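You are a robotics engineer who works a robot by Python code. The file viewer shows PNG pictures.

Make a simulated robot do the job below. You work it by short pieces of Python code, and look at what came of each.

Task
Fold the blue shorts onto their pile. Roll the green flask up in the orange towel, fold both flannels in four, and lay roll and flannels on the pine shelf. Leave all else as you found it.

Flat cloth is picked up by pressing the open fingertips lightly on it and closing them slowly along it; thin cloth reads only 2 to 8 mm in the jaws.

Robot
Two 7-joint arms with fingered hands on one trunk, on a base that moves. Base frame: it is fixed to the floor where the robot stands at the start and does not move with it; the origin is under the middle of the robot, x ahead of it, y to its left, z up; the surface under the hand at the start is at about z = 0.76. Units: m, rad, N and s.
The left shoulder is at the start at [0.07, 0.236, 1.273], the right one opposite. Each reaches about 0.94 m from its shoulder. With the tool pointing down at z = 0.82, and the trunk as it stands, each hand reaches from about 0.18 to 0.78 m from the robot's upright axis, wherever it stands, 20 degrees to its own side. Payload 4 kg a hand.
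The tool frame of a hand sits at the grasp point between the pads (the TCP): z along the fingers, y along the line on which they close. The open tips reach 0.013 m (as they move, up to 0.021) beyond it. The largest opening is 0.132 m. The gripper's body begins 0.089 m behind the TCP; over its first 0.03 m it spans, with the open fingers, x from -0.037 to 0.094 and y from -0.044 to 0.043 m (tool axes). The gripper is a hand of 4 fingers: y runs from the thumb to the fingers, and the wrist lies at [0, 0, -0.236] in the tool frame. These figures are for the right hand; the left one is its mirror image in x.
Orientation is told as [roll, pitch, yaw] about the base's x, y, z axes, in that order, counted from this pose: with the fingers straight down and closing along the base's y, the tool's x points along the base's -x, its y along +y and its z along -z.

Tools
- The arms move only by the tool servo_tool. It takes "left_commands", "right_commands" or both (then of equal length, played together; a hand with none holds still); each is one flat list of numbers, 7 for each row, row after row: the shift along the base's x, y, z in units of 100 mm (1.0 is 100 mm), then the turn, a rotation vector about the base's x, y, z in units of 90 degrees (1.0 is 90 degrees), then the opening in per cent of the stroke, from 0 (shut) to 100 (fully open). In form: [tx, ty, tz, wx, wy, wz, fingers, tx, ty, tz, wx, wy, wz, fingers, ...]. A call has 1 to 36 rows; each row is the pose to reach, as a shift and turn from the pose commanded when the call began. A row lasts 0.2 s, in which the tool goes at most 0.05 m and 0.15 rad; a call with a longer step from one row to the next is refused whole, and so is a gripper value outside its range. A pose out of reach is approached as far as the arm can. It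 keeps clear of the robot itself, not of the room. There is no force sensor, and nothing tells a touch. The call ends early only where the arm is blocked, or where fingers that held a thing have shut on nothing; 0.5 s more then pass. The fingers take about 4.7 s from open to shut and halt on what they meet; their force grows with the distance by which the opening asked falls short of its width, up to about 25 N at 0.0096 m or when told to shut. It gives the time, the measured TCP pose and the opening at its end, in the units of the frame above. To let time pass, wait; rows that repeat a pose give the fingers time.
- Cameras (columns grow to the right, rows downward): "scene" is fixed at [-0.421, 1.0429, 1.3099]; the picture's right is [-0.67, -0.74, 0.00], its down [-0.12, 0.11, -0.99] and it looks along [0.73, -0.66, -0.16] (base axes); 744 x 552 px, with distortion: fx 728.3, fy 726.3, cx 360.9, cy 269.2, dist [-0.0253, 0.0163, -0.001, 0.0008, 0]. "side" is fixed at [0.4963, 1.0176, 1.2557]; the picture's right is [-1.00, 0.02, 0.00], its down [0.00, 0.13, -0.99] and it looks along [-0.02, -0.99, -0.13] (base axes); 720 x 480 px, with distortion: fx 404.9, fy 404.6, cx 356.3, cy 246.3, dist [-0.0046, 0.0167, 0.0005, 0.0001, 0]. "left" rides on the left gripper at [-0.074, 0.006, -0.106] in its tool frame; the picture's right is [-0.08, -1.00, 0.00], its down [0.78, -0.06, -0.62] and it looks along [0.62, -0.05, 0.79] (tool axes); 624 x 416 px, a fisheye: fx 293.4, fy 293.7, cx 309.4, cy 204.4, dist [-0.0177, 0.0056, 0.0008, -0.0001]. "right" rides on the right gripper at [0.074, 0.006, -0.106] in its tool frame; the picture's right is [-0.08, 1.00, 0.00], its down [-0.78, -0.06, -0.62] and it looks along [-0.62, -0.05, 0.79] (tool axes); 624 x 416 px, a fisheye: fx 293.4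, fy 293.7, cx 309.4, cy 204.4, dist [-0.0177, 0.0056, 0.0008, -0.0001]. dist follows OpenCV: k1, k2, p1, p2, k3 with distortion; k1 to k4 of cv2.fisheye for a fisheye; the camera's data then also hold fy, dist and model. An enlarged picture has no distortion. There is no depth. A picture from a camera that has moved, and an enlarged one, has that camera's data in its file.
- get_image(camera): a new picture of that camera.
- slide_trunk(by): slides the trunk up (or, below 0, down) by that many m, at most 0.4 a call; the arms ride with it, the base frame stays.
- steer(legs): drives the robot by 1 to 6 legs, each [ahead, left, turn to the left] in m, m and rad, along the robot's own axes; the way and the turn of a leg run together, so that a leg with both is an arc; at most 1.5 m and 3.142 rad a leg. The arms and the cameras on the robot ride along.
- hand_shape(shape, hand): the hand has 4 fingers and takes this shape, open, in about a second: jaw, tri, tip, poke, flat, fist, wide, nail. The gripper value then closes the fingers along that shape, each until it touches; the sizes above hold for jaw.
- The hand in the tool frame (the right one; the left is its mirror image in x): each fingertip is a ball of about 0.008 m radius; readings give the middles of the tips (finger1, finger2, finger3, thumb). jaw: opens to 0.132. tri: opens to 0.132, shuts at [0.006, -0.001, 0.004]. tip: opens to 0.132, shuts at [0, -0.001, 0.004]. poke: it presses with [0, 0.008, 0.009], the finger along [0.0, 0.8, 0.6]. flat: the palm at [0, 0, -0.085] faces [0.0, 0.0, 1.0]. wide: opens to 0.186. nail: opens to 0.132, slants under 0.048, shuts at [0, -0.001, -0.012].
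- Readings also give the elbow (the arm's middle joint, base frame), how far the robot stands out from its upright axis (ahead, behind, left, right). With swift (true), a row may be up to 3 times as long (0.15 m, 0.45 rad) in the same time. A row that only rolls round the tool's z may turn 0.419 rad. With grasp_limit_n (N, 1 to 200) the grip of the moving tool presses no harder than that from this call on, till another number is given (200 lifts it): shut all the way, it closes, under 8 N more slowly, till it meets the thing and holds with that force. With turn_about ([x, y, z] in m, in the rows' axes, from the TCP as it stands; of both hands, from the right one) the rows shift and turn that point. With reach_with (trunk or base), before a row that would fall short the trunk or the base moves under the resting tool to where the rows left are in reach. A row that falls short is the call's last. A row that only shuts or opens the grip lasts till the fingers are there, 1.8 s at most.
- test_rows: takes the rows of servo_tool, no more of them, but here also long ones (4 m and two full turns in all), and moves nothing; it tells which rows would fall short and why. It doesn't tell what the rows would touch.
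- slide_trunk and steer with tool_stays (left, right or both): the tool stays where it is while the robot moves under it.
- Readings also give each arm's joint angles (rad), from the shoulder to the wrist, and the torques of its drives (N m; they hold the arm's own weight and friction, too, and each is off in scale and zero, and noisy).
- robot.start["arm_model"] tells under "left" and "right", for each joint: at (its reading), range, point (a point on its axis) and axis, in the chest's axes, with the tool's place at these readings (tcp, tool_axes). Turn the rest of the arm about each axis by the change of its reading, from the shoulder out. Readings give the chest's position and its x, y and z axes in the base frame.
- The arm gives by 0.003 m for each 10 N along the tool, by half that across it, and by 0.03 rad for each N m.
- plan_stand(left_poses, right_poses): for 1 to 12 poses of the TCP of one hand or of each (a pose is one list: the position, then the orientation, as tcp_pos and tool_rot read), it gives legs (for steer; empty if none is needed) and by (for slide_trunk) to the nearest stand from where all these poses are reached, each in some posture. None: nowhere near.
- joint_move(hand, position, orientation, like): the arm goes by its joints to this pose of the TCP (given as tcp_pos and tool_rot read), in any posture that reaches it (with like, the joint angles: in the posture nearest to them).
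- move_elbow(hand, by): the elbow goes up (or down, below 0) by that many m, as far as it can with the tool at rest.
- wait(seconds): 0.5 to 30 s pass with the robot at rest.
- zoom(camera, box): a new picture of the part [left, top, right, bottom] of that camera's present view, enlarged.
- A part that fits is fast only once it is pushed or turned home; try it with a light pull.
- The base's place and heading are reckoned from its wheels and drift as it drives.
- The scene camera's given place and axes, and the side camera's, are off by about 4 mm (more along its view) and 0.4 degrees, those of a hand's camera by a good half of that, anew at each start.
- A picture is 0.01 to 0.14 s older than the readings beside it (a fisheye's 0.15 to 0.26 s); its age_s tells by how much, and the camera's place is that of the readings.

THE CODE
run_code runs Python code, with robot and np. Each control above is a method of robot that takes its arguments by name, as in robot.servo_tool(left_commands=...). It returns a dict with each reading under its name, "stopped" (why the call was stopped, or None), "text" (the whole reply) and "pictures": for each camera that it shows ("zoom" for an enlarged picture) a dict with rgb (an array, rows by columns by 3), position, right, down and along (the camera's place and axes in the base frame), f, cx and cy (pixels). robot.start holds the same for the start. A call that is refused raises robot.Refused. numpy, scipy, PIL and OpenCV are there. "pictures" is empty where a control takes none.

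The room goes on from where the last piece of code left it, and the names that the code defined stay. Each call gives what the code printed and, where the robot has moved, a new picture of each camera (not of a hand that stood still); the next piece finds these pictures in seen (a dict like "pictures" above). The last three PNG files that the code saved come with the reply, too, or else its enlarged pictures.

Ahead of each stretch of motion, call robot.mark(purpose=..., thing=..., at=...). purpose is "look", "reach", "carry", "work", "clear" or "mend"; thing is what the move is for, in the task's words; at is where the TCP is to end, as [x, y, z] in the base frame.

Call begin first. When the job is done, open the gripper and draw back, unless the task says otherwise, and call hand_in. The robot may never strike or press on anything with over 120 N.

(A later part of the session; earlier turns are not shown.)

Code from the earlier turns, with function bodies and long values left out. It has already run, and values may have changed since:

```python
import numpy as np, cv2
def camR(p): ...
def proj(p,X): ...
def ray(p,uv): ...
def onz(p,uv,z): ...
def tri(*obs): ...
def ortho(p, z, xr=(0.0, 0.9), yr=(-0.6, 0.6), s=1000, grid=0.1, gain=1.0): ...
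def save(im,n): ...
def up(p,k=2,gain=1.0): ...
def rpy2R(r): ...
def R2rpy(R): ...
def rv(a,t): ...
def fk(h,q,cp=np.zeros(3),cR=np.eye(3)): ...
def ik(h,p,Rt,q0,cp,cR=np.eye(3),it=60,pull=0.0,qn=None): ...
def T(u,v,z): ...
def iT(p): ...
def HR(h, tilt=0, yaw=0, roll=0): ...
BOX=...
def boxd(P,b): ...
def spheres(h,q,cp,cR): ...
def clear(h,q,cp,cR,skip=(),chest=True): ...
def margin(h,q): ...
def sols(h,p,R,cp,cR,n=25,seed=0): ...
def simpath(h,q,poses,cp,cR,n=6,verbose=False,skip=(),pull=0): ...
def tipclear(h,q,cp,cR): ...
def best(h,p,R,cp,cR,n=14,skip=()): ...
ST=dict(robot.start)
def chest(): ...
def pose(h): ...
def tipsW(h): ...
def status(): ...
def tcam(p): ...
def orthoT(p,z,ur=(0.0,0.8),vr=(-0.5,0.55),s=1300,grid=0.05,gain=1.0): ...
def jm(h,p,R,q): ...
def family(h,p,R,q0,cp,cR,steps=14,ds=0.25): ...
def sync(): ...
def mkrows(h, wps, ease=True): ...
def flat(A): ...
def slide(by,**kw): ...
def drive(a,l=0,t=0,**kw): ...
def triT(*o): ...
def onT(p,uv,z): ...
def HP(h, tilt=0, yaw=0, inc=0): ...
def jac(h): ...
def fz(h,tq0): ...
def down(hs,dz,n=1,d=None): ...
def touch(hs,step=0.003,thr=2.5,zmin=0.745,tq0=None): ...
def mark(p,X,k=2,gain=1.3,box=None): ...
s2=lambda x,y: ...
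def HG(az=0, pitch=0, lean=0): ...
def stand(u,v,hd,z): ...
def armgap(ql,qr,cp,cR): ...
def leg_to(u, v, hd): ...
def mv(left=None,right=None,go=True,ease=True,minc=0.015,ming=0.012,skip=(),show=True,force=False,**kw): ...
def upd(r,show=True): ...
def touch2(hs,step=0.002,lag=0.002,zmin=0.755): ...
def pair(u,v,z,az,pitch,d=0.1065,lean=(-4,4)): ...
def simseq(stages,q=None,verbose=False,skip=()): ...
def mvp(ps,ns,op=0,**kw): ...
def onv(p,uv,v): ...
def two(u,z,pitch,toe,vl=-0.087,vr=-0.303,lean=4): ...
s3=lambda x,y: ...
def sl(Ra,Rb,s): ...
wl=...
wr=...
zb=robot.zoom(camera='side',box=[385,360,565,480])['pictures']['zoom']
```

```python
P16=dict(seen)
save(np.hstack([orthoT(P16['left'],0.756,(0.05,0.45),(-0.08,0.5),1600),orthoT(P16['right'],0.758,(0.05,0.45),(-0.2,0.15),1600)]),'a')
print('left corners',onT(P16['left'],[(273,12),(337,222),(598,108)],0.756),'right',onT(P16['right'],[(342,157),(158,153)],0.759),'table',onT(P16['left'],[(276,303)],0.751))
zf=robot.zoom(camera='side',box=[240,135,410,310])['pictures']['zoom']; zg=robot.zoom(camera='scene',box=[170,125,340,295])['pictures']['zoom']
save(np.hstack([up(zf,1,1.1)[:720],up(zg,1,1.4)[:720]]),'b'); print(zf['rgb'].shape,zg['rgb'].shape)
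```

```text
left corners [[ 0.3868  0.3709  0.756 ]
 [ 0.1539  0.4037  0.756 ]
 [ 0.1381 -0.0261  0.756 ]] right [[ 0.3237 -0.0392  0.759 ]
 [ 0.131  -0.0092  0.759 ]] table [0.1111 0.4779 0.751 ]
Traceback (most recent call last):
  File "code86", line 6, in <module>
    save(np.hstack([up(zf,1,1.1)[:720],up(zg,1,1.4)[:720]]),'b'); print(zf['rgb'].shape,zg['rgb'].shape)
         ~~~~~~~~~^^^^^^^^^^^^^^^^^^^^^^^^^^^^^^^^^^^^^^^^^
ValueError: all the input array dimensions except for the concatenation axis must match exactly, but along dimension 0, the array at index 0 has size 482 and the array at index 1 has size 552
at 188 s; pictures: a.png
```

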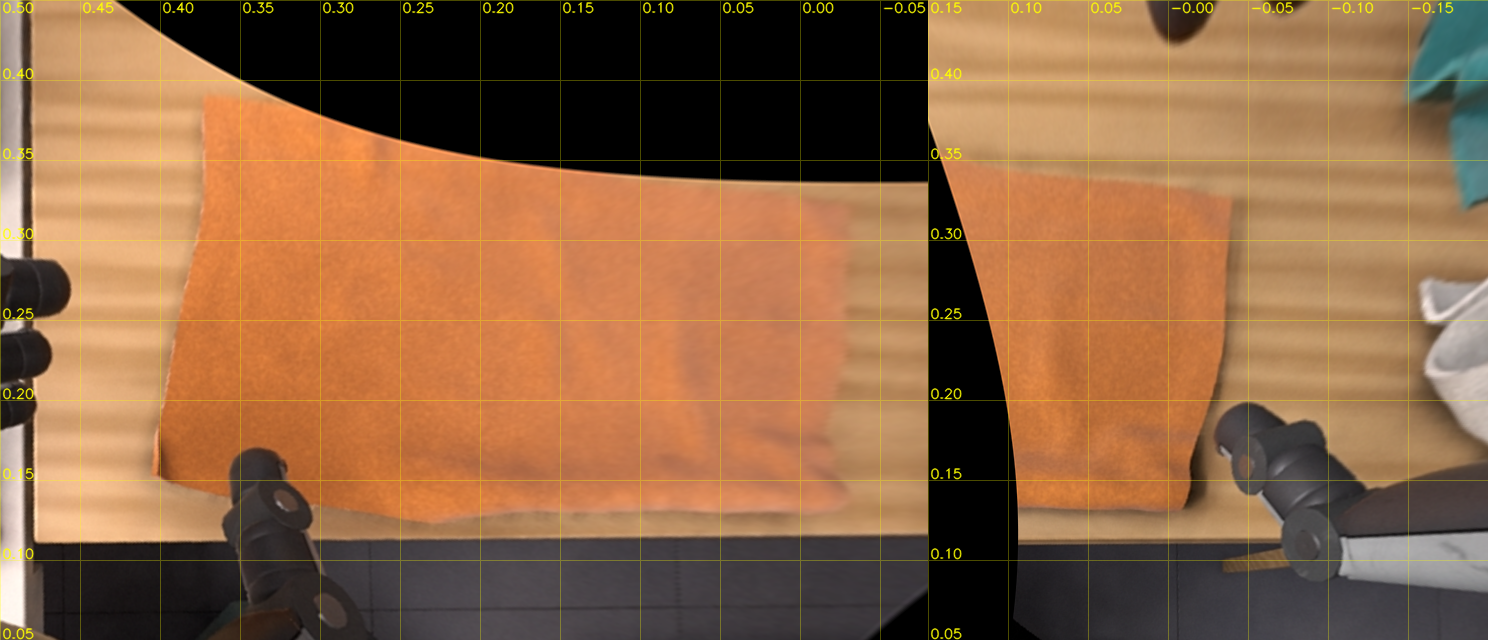

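```python
robot.mark(purpose='mend',thing='orange towel',at=list(T(0.25,0.04,0.775)))
r=slide(0.24)
lg=leg_to(-0.22,0.0,25); cp1,cR1=stand(-0.22,0,25,1.39)
for h in ['left','right']:
    q=np.array(ST[h+'_joint angles']); print(h,iT(fk(h,q,cp1,cR1)[0]),clear(h,q,cp1,cR1),tipclear(h,q,cp1,cR1))
print(simpath('right',np.array(ST['right_joint angles']),[(T(0.27,0.12,0.95),HG(20,18)),(T(0.25,0.04,0.80),HG(5,0)),(T(0.25,0.04,0.772),HG(5,0)),(T(0.185,0.04,0.772),HG(10,0)),(T(0.285,0.04,0.772),HG(0,0))],cp1,cR1,verbose=True)[1:])
r=drive(*lg)
```

```text
t 191.3 base [-0.403, -0.0051, 0.084] chest(T) [-0.393  0.031  1.39 ]
left T [0.1704 0.4203 1.1093] open 0.0726 q [ 0.05  1.    0.26  1.98 -1.24 -0.32  2.79] (0.248, 'rodL', 'cam') tq [15.24, 15.78, 5.57, 2.46, 1.09, 0.32, 0.03]
right T [0.1705 0.0006 1.1088] open 0.0721 q [ 0.39  0.19 -0.76  2.13  0.61 -1.65 -0.05] (0.091, 'chest', 'fore') tq [11.17, -2.85, 3.39, 4.94, -0.03, 0.81, 0.01]
left [0.1253 0.5905 1.1143] (0.308, 'rodL', 'cam') (0.278, 'shelf')
right [0.3031 0.2102 1.1114] (0.091, 'chest', 'fore') (0.079, 'shelf')
    [0.27 0.12 0.95] [ 0.27  0.29 -0.81  1.95  0.72 -1.79  0.21] (0.112, 'chest', 'fore') 0.0 [ 0.08 -0.21  1.07]
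    [0.25 0.04 0.8 ] [ 0.04  0.05 -0.4   1.61  0.79 -1.66 -0.04] (0.11, 'shelf', 'wrist') 0.0 [-0.02 -0.17  1.04]
    [0.25  0.04  0.772] [ 0.02 -0.02 -0.33  1.53  0.76 -1.56 -0.08] (0.084, 'table', 'palm') 0.0 [-0.03 -0.15  1.04]
    [0.185 0.04  0.772] [-0.1   0.05 -0.47  1.68  0.8  -1.56 -0.06] (0.084, 'table', 'palm') 0.0 [-0.06 -0.19  1.04]
    [0.285 0.04  0.772] [ 0.11 -0.05 -0.25  1.43  0.75 -1.54 -0.06] (0.084, 'table', 'palm') 0.0 [-0.01 -0.13  1.05]
((0.084, 'table', 'palm'), 0.22, np.float64(0.0))
t 193.6 base [-0.2318, -0.019, 0.505] chest(T) [-0.229  0.002  1.39 ]
left T [0.1253 0.5873 1.1106] open 0.0726 q [ 0.05  1.    0.26  1.98 -1.24 -0.32  2.8 ] (0.307, 'rodL', 'cam') tq [14.21, 15.83, 5.53, 2.4, 1.1, 0.31, 0.02]
right T [0.2965 0.2049 1.1096] open 0.0721 q [ 0.39  0.19 -0.76  2.13  0.61 -1.65 -0.04] (0.091, 'chest', 'fore') tq [11.33, -2.47, 3.2, 4.81, 0.02, 0.82, 0.01]
at 194 s; pictures: scene, right, left, side
```

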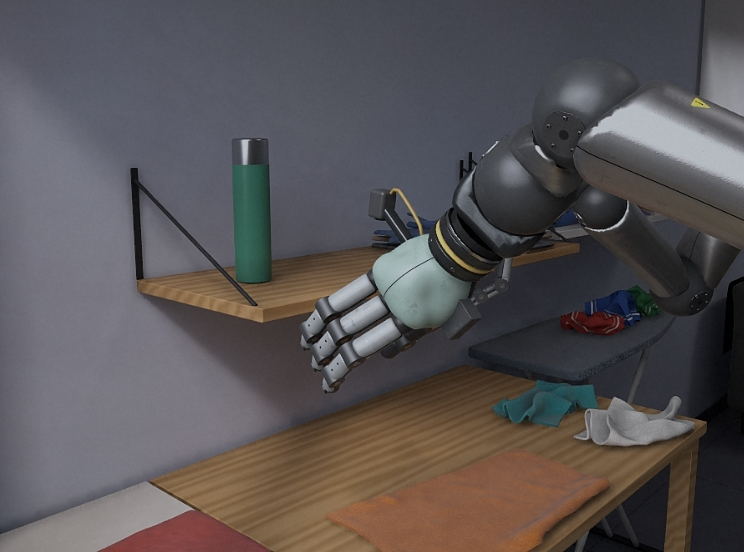

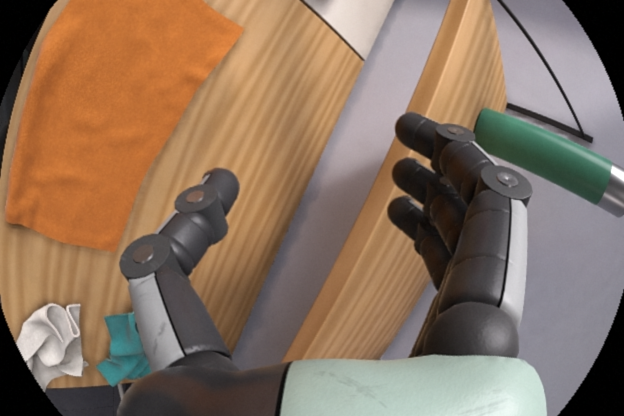

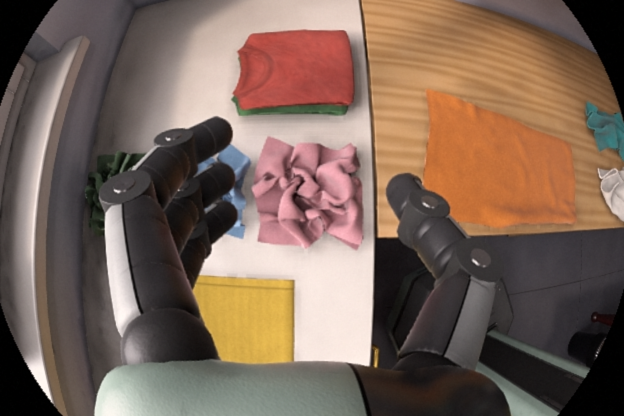

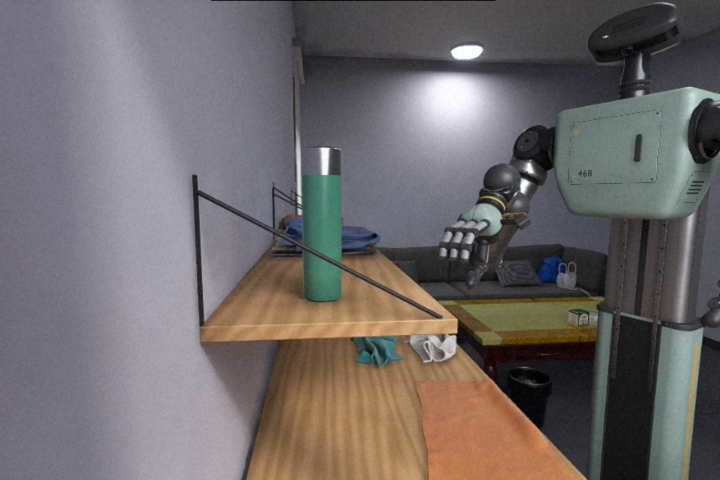

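```python
P17=dict(seen)
za=robot.zoom(camera='scene',box=[470,440,630,552])['pictures']['zoom']; zb=robot.zoom(camera='right',box=[0,160,130,290])['pictures']['zoom']
save(np.hstack([up(za,1,2.0),up(zb,1,1.3)[:552]]),'a')
save(np.hstack([orthoT(P17['left'],0.756,(0.05,0.45),(-0.08,0.5),1300),orthoT(P17['right'],0.758,(0.05,0.45),(-0.08,0.5),1300)]),'b')
save(np.hstack([up(zf,1,1.1),up(zg,1,1.4)[:482]]),'c')
```

```text
at 194 s; pictures: a.png, b.png, c.png
```

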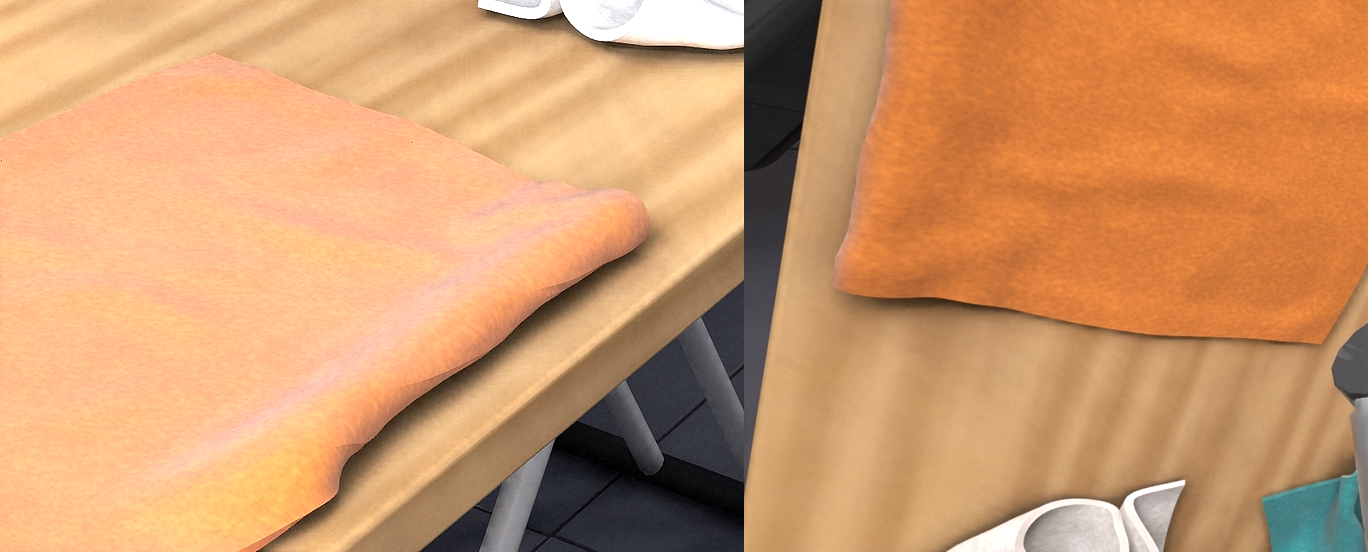

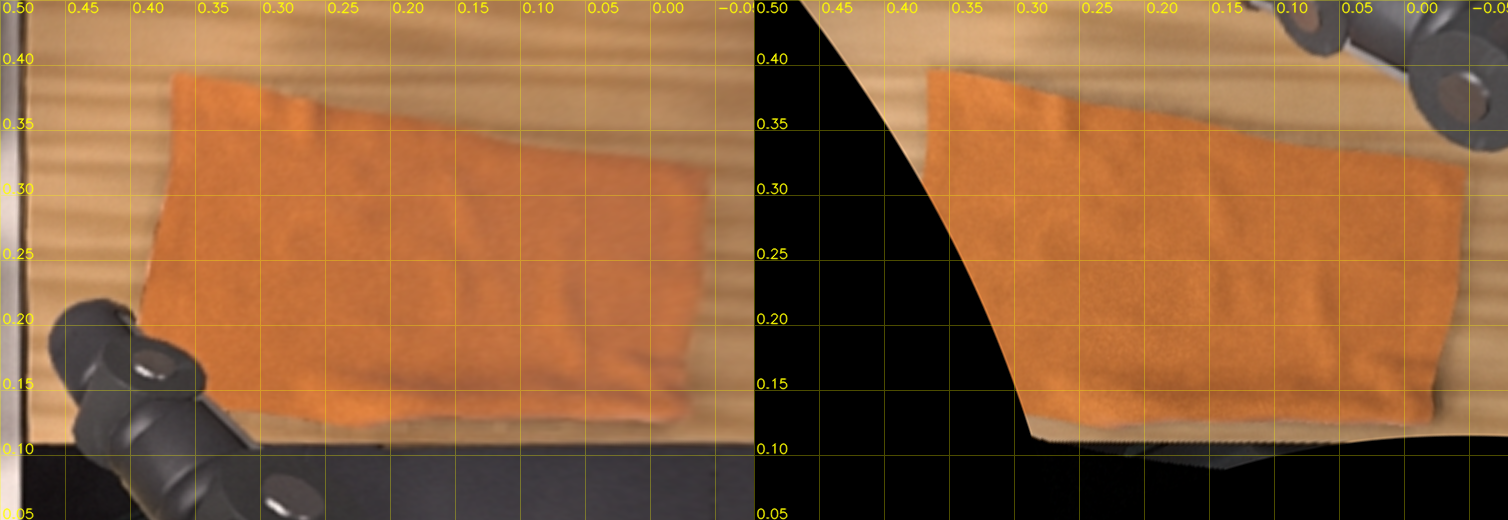

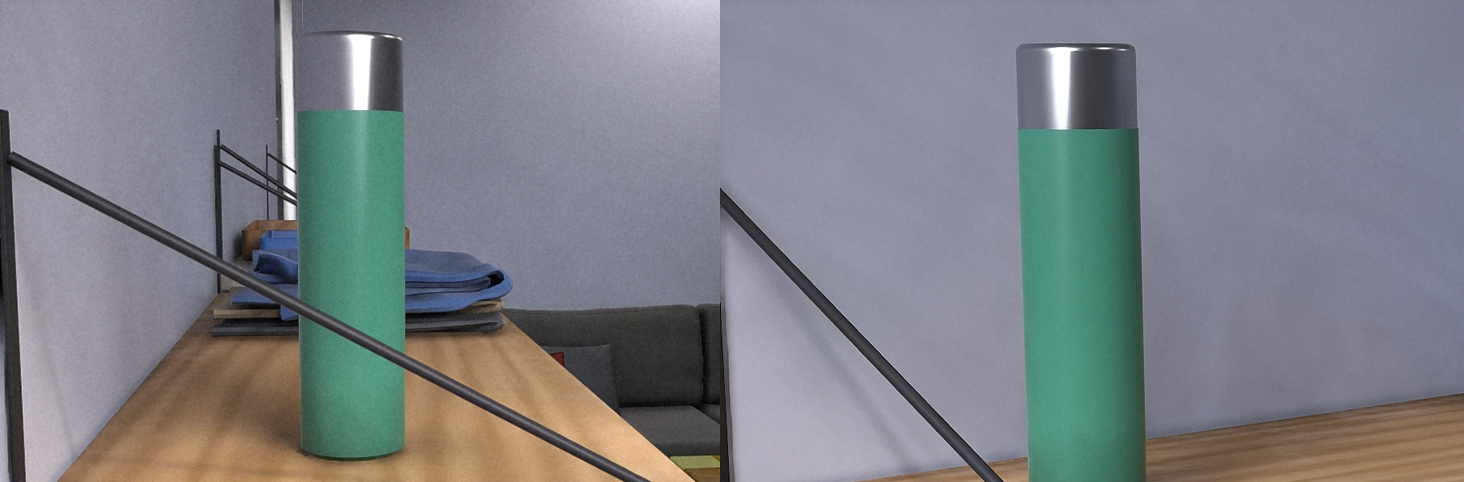

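```python
import inspect
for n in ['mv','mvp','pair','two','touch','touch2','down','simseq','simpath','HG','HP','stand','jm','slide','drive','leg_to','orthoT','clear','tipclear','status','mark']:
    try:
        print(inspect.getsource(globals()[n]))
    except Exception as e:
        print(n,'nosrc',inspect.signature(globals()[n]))
print(BOX)
status()
P={c:robot.get_image(camera=c)['pictures'][c] for c in ['scene','side','left','right']}
save(up(P['side'],2,1.0),'side.png'); save(up(P['scene'],2,1.0),'scene.png'); save(up(P['right'],2,1.0),'right.png')
```

```text
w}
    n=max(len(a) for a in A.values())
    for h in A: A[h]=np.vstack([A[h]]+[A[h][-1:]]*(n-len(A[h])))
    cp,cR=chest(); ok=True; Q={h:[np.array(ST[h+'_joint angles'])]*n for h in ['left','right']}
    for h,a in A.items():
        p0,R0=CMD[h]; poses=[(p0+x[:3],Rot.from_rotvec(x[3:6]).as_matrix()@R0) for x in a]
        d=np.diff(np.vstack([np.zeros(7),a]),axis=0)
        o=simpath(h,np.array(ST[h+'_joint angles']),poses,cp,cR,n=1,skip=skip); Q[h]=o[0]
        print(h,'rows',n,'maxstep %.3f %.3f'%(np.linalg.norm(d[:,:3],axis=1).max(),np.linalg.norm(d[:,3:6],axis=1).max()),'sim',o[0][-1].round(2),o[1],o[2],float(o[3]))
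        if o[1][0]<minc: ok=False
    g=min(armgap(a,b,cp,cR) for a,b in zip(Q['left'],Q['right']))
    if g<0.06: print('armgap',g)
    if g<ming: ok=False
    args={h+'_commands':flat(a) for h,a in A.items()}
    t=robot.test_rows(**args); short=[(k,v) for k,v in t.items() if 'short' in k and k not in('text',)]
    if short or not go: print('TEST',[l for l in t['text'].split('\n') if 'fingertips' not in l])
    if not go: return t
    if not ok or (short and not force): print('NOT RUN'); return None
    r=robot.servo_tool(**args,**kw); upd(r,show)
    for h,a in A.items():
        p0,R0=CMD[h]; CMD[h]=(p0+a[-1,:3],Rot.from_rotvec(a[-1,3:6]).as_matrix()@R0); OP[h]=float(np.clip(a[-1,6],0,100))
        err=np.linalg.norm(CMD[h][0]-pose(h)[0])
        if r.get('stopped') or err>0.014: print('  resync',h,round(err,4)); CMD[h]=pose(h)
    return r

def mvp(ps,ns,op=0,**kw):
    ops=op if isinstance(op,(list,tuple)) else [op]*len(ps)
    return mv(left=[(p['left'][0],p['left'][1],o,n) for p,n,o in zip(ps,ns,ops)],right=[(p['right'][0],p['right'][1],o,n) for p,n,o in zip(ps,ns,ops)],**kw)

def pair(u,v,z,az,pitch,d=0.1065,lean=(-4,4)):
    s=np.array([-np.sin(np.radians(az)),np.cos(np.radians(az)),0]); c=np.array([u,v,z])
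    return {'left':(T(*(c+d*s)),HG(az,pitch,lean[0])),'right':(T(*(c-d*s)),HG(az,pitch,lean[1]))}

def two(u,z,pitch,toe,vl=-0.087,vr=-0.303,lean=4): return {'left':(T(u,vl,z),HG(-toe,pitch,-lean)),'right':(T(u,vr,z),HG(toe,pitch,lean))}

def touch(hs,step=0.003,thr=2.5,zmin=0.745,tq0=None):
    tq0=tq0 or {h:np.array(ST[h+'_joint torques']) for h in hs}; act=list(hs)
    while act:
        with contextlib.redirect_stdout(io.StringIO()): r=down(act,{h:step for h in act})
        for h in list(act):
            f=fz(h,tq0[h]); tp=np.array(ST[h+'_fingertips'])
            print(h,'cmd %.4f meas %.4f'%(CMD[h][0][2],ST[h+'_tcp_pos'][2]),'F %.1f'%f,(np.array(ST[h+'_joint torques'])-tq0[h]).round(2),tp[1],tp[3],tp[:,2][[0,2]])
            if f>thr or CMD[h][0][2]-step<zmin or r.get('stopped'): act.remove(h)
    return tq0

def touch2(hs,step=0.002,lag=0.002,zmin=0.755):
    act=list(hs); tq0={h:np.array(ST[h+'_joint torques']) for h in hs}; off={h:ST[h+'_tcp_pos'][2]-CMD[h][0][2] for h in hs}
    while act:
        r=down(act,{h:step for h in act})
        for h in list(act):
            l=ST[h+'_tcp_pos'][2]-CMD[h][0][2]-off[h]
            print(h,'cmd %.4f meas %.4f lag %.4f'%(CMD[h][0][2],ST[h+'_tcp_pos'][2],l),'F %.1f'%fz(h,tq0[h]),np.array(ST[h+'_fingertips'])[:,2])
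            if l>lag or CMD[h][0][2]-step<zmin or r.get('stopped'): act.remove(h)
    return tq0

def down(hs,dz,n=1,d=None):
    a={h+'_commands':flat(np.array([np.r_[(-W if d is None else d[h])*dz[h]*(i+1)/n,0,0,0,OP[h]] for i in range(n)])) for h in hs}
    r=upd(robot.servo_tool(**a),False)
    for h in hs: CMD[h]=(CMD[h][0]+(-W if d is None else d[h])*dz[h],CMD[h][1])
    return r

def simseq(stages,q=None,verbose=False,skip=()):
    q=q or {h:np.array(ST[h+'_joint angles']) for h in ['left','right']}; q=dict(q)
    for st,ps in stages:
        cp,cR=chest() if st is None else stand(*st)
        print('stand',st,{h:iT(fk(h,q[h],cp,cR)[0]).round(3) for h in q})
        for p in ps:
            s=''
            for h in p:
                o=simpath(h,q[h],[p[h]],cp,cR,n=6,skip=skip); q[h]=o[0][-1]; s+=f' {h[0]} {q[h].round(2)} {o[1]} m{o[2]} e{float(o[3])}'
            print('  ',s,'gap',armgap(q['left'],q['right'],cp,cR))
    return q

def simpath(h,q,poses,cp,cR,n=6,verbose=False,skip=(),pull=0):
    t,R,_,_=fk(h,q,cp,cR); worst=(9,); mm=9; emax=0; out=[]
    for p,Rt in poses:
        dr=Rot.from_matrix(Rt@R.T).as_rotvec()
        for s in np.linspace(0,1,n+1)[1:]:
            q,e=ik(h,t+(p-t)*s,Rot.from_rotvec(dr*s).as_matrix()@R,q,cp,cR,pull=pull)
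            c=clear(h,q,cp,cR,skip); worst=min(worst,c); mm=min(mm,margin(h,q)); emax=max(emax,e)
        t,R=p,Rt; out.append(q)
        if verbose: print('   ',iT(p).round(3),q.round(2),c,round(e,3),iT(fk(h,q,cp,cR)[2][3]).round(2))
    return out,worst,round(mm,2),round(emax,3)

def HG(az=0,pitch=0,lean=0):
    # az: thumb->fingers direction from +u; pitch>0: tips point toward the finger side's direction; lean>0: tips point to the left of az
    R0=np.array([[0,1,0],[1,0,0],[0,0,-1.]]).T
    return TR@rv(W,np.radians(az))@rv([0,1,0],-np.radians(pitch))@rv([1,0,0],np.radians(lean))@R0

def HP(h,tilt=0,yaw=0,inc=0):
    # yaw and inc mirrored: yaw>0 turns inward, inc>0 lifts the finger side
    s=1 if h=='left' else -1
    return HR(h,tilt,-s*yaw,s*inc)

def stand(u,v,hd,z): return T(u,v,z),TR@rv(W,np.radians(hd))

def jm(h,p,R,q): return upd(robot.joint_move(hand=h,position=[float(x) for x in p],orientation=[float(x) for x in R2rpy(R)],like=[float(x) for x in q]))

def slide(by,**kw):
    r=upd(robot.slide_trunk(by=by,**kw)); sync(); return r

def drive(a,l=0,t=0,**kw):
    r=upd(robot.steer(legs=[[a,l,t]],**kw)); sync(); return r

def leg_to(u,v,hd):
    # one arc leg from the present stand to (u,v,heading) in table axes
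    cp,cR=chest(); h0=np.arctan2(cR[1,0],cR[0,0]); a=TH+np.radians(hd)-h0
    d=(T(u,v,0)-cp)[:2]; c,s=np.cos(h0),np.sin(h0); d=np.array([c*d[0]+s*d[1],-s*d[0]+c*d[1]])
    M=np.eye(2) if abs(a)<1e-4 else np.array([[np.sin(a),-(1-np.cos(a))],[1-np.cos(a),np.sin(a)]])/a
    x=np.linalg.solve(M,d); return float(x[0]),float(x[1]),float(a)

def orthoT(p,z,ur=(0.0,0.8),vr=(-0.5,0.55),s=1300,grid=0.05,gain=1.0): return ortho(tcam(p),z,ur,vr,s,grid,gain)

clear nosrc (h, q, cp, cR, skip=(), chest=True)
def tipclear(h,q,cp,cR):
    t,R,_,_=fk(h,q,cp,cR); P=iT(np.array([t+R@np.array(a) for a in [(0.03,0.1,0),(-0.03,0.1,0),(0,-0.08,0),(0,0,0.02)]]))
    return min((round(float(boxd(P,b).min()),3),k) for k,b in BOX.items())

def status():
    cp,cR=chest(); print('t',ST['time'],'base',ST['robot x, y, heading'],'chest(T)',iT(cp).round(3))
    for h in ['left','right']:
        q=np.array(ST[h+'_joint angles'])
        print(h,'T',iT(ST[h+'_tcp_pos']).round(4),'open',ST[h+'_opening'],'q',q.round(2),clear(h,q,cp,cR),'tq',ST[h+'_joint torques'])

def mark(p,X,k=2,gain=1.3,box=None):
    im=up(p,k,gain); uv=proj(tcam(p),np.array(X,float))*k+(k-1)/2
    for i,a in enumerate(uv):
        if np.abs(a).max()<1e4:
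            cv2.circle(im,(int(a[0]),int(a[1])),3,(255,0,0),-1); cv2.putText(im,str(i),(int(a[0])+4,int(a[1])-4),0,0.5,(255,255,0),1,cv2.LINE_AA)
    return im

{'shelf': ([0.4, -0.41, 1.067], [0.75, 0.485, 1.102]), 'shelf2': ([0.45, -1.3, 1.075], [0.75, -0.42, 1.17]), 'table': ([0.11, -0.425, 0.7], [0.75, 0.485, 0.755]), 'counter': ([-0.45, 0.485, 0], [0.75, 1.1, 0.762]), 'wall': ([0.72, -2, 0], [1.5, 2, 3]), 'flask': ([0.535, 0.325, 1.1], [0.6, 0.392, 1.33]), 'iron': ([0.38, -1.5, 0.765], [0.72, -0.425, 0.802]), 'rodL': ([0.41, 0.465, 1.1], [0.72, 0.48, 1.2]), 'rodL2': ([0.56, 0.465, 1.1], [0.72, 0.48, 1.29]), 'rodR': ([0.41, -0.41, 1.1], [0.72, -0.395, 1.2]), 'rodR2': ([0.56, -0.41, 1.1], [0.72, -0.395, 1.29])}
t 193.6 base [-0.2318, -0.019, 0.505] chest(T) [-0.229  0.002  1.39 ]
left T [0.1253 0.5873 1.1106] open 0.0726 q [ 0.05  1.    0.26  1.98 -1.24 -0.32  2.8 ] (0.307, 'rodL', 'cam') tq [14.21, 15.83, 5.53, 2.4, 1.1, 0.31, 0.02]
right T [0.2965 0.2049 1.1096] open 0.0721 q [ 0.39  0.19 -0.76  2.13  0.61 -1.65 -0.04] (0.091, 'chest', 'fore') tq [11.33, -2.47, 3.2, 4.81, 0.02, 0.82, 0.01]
at 194 s; pictures: side.png.png, scene.png.png, right.png.png
```

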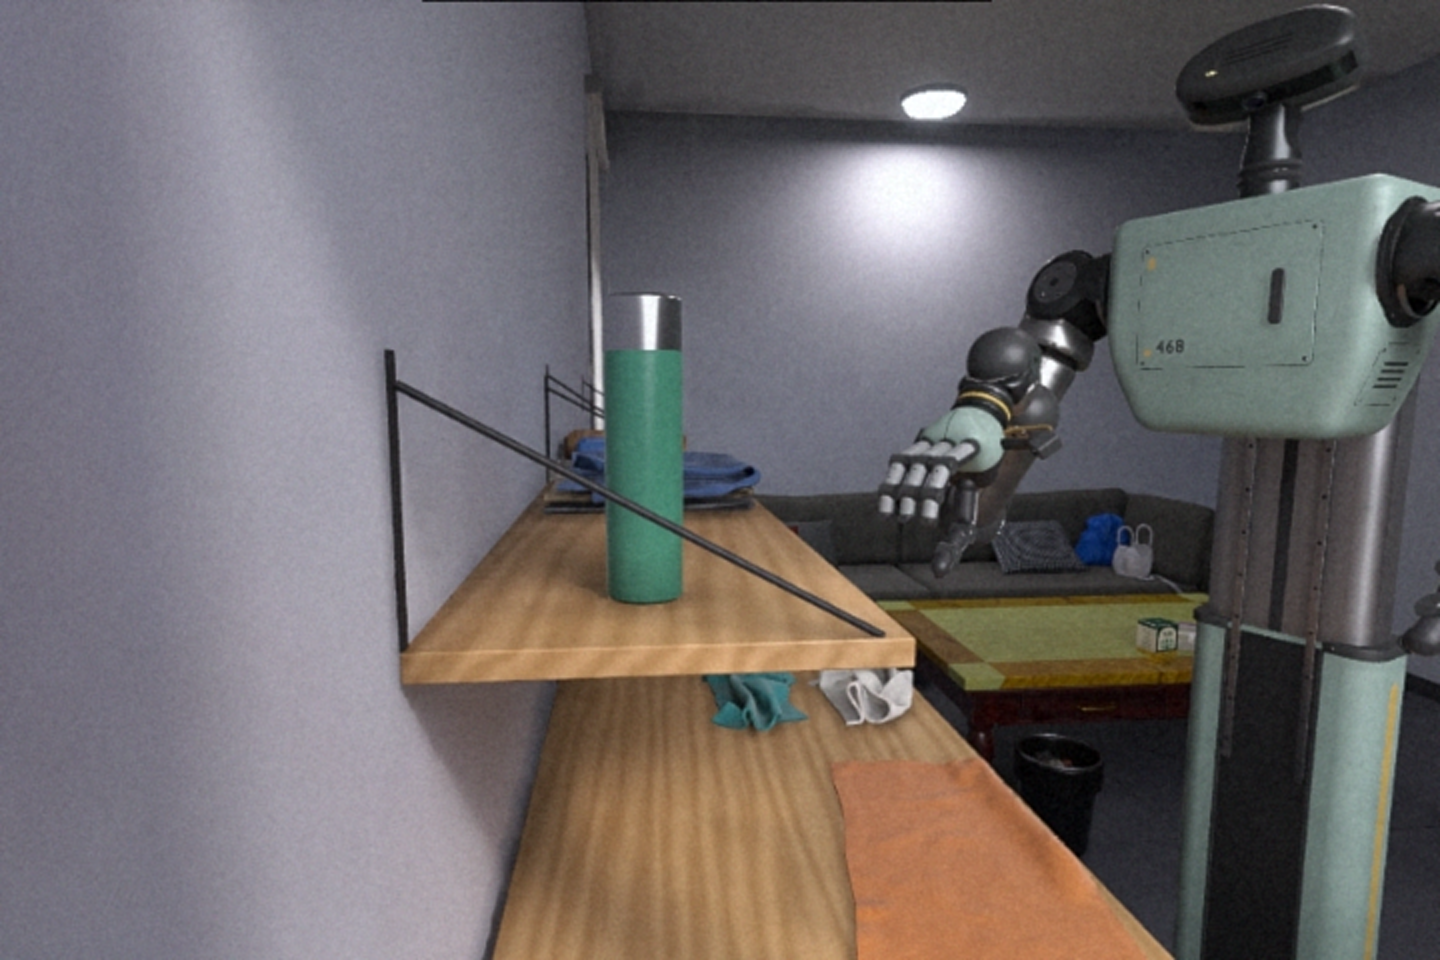

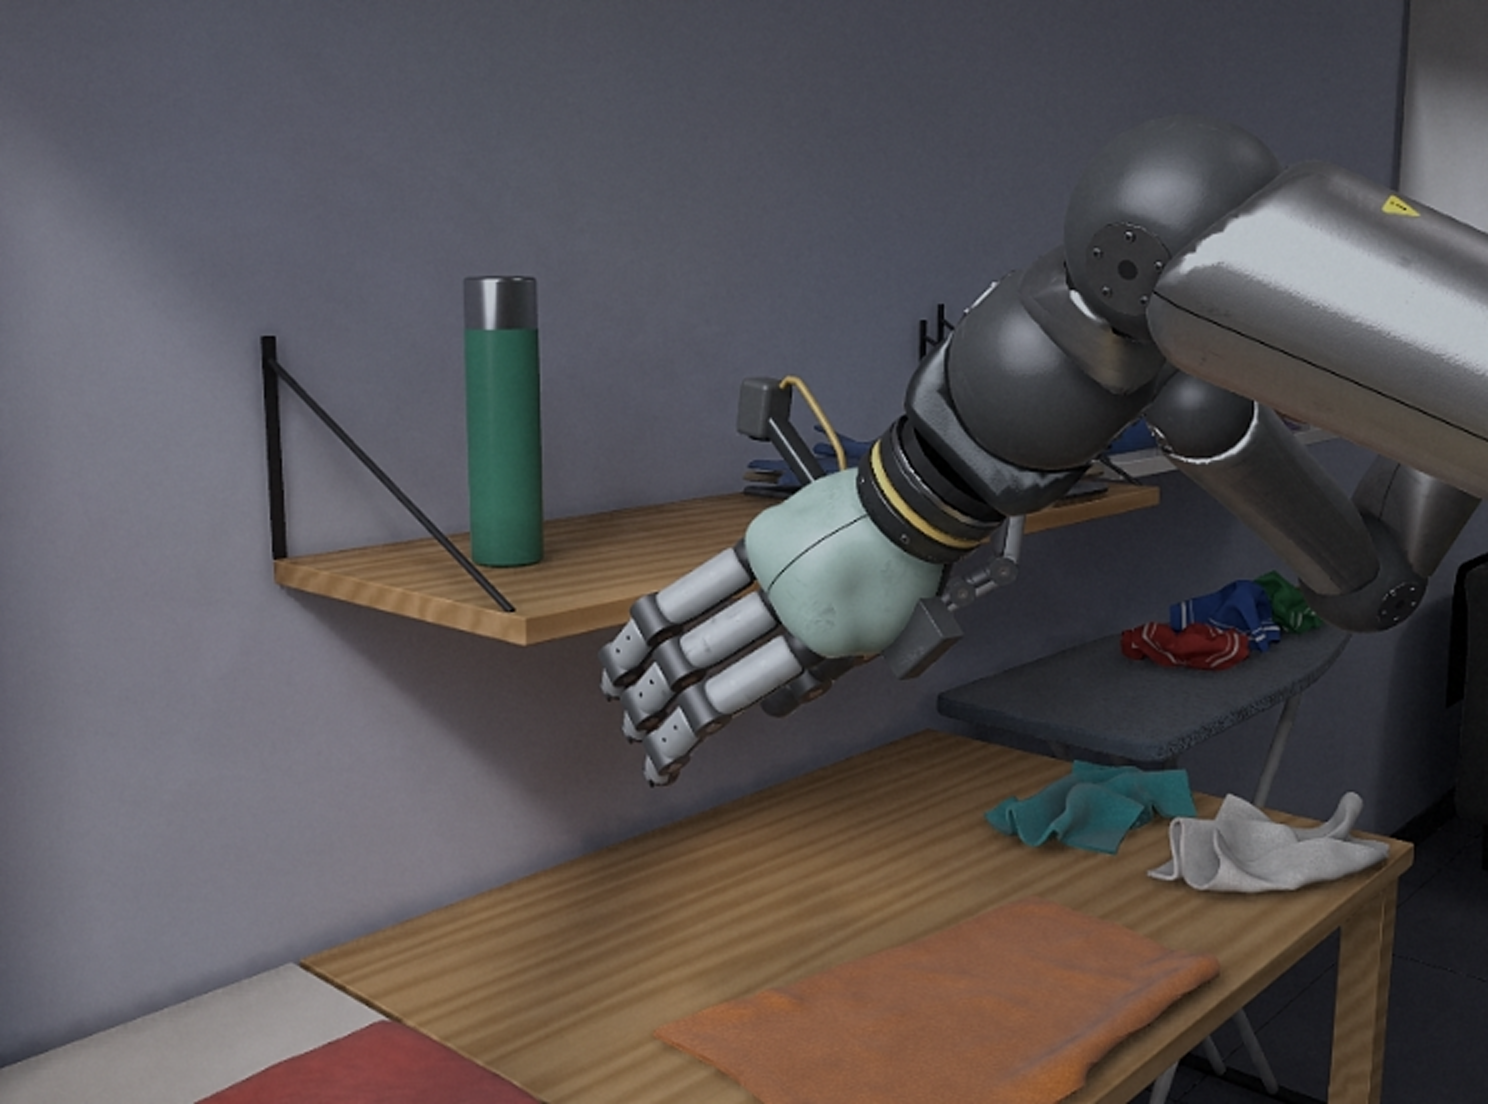

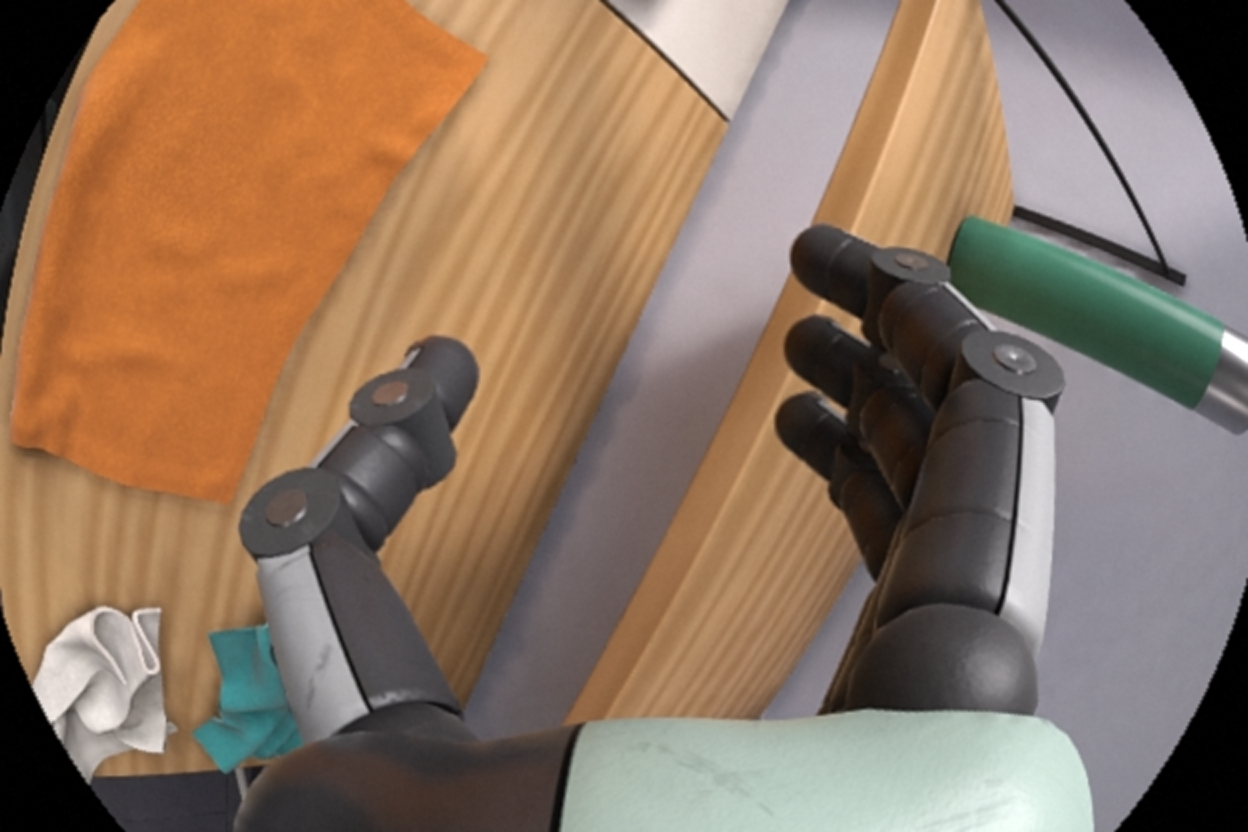

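```python
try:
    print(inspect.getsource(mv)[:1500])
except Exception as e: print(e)
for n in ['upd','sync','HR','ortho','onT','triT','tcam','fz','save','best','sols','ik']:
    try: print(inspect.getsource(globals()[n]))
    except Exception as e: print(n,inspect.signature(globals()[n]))
save(orthoT(P['right'],0.756,(0.05,0.55),(-0.45,0.5),1200,0.05,1.1),'o1')
z=robot.zoom(camera='scene',box=[310,420,630,552])['pictures']['zoom']
save(up(z,1,1.5),'z1')
```

```text
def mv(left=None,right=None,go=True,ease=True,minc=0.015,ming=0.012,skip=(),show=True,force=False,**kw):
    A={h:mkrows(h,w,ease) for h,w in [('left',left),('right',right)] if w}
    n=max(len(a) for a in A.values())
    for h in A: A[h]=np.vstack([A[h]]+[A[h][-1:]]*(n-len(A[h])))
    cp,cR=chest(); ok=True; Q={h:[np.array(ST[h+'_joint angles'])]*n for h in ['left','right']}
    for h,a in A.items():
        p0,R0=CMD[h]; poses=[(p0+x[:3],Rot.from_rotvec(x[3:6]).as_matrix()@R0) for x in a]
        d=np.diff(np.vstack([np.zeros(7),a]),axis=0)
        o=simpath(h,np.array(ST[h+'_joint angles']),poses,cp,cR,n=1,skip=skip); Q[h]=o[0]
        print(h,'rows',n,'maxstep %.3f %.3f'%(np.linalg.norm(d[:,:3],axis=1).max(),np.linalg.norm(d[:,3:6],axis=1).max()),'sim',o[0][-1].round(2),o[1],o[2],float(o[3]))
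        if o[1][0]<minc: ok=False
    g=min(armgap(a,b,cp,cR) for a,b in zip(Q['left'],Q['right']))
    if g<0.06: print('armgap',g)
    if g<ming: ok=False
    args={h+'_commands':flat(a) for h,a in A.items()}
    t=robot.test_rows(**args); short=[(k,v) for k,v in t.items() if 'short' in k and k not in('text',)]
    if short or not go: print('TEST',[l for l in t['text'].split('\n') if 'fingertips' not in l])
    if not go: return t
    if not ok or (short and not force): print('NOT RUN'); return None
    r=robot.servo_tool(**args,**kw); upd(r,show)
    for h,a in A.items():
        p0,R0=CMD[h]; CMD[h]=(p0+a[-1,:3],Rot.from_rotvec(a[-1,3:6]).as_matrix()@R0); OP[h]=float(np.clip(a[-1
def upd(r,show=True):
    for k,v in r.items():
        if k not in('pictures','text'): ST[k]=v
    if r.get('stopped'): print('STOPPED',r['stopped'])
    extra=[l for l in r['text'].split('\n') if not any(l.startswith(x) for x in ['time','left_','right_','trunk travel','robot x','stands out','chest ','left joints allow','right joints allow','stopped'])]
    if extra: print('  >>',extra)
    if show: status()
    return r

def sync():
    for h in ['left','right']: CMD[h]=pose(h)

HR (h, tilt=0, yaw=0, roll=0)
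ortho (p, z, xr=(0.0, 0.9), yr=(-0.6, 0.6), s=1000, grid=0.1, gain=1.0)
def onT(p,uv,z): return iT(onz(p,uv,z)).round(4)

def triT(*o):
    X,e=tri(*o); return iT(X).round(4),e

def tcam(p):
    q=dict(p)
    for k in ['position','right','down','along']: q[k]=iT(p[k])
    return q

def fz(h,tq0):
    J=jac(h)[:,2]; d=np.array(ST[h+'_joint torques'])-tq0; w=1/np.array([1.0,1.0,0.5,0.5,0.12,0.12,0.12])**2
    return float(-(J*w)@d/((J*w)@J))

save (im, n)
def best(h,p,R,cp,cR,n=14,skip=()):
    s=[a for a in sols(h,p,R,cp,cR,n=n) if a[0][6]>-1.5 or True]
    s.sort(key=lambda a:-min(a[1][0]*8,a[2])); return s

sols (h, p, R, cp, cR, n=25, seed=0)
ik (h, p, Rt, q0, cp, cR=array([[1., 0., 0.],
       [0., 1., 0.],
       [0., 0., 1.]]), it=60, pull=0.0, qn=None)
at 194 s; pictures: o1.png, z1.png
```

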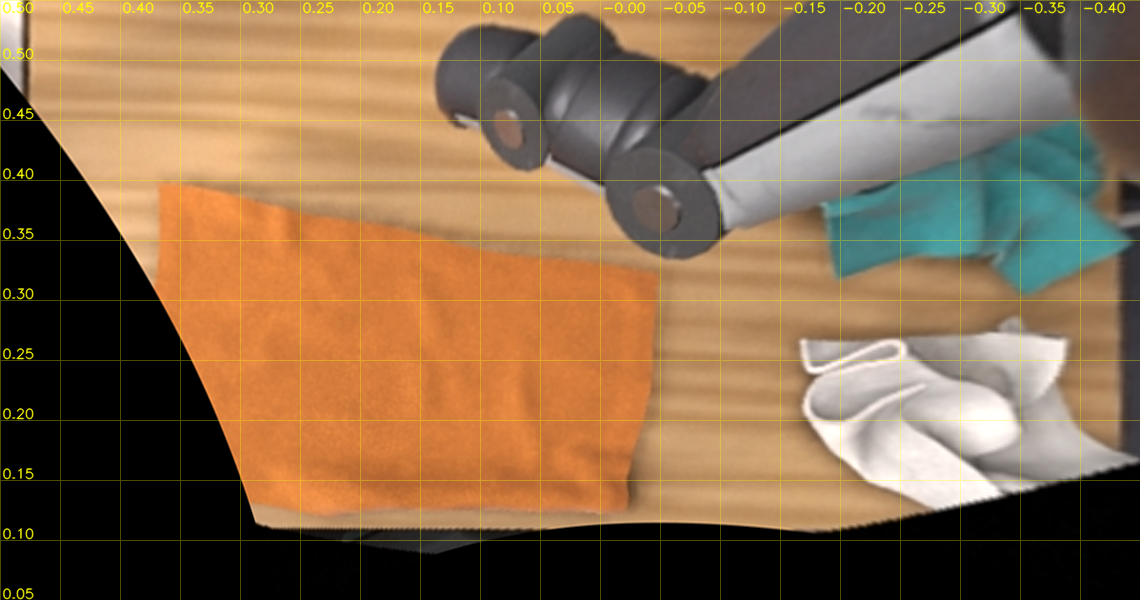

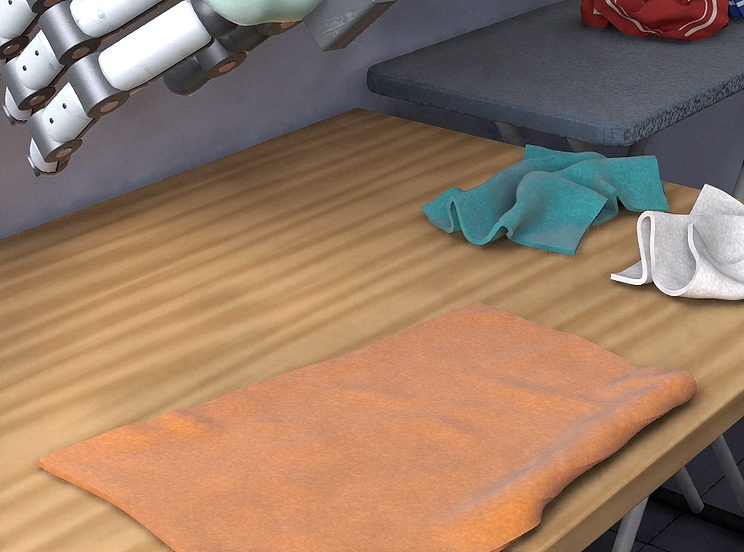

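```python
robot.mark(purpose='mend',thing='orange towel',at=[float(x) for x in T(0.253,0.04,0.772)])
r=mv(right=[(T(0.27,0.12,0.95),HG(20,18),70,5),(T(0.253,0.04,0.80),HG(5,0),82,6),(T(0.253,0.04,0.779),HG(5,0),82,2)],minc=0.01)
if r: 
    print(iT(np.array(ST['right_fingertips'])).round(3))
    save(up(r['pictures']['right'],2,1.0),'r')
```

```text
right rows 13 maxstep 0.048 0.142 sim [ 0.06 -0.02 -0.33  1.51  0.75 -1.57 -0.09] (0.091, 'table', 'palm') 0.23 0.0
t 196.7 base [-0.2318, -0.0191, 0.505] chest(T) [-0.23   0.002  1.39 ]
left T [0.1248 0.5872 1.1109] open 0.0726 q [ 0.05  1.    0.25  1.98 -1.24 -0.32  2.79] (0.307, 'rodL', 'cam') tq [15.09, 15.13, 5.27, 2.12, 1.18, 0.2, -0.05]
right T [0.2519 0.0395 0.7794] open 0.1077 q [ 0.05 -0.01 -0.32  1.52  0.69 -1.58 -0.04] (0.092, 'table', 'palm') tq [9.08, -2.12, 0.33, 5.83, 0.14, -0.14, -0.03]
[[ 0.027  0.06   0.005]
 [ 0.005  0.062  0.006]
 [-0.018  0.063  0.006]
 [-0.006 -0.064  0.004]]
Traceback (most recent call last):
  File "code91", line 5, in <module>
    save(up(r['pictures']['right'],2,1.0),'r')
            ~~~~~~~~~~~~~^^^^^^^^^
KeyError: 'right'
at 197 s; pictures: scene, right, side
```

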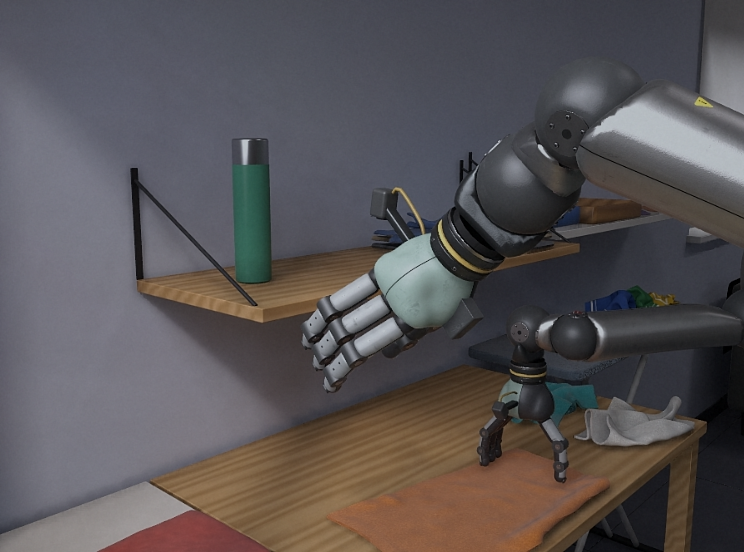

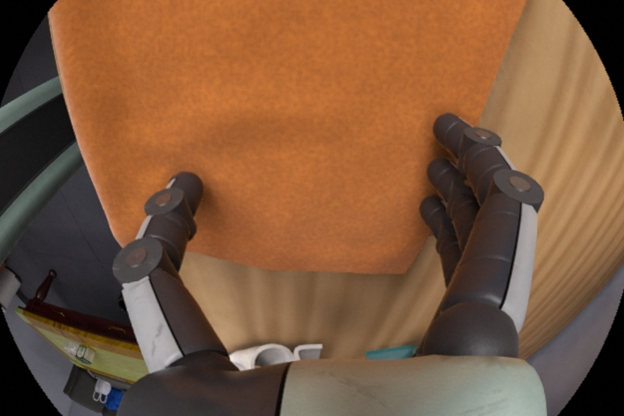

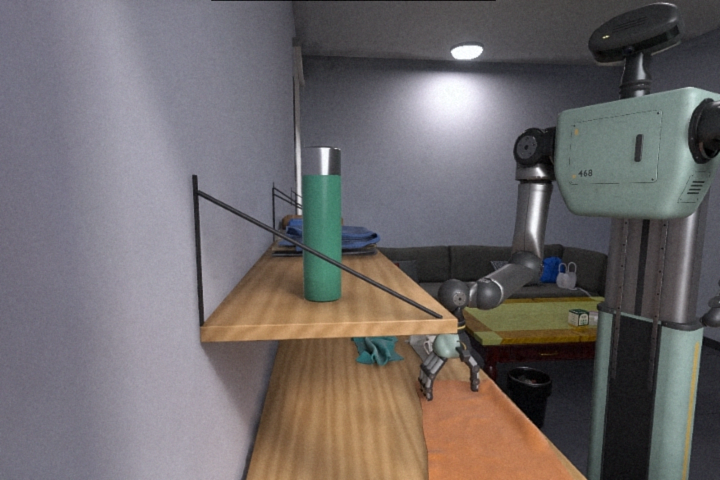

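```python
tq0=np.array(ST['right_joint torques'])
r=mv(right=[(T(0.252,0.04,0.7695),HG(5,0),82,2)],minc=0.01,show=False)
print(iT(ST['right_tcp_pos']), 'F',fz('right',tq0), np.array(ST['right_fingertips']).round(4))
```

```text
right rows 2 maxstep 0.005 0.000 sim [ 0.05 -0.03 -0.3   1.49  0.68 -1.54 -0.05] (0.082, 'table', 'palm') 0.37 0.0
[0.2518 0.0402 0.7733] F 6.633097088901442 [[ 0.0224  0.0621  0.0053]
 [-0.0004  0.0621  0.0059]
 [-0.0231  0.0618  0.0059]
 [-0.0009 -0.0639  0.0043]]
at 197 s; pictures: scene, right, side
```

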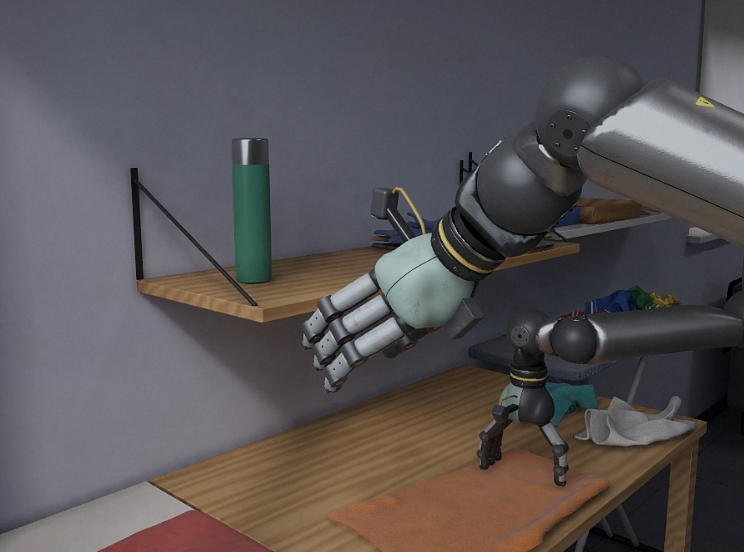

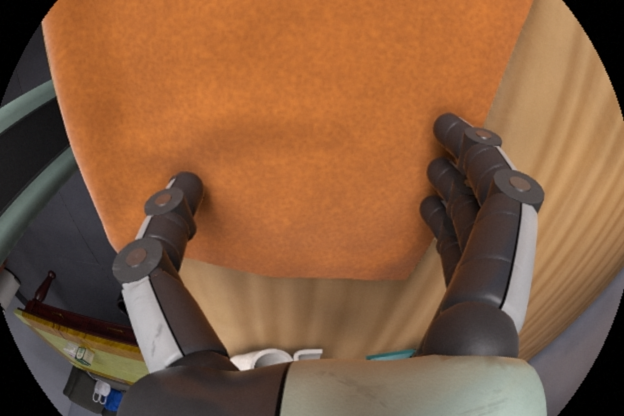

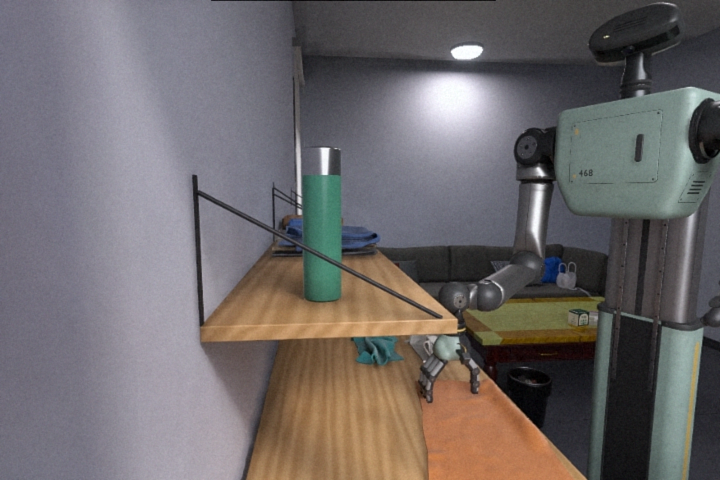

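```python
def piv(p,c,a):
    a=np.radians(a); d=np.array(p[:2])-np.array(c); return np.array(c)+np.array([d[0]*np.cos(a)-d[1]*np.sin(a),d[0]*np.sin(a)+d[1]*np.cos(a)])
C0=(0.26,0.33)
w=[]
for a in [-4,-8.5,-13]:
    x=piv((0.252,0.04),C0,a); print(x); w.append((T(x[0],x[1],0.7695),HG(5+a,0),82,2))
robot.mark(purpose='mend',thing='orange towel',at=[float(x) for x in w[-1][0]])
r=mv(right=w,minc=0.01)
z=robot.zoom(camera='scene',box=[400,400,680,552])['pictures']['zoom']
save(up(z,1,1.5),'z1')
```

```text
[0.2318 0.0413]
[0.2092 0.0444]
[0.187  0.0492]
right rows 6 maxstep 0.014 0.049 sim [-0.05  0.01 -0.47  1.6   0.87 -1.55  0.16] (0.081, 'table', 'palm') 0.37 0.0
t 199.1 base [-0.2318, -0.0191, 0.505] chest(T) [-0.231  0.002  1.39 ]
left T [0.1248 0.5873 1.1106] open 0.0726 q [ 0.05  1.    0.25  1.98 -1.24 -0.32  2.79] (0.308, 'rodL', 'cam') tq [14.9, 15.39, 5.44, 2.26, 1.16, 0.2, -0.02]
right T [0.1882 0.0492 0.7733] open 0.1094 q [-0.05  0.02 -0.48  1.62  0.87 -1.56  0.17] (0.085, 'table', 'palm') tq [3.33, -3.63, -0.2, 3.08, 0.08, -0.96, -0.03]
at 199 s; pictures: scene, right, side, z1.png
```

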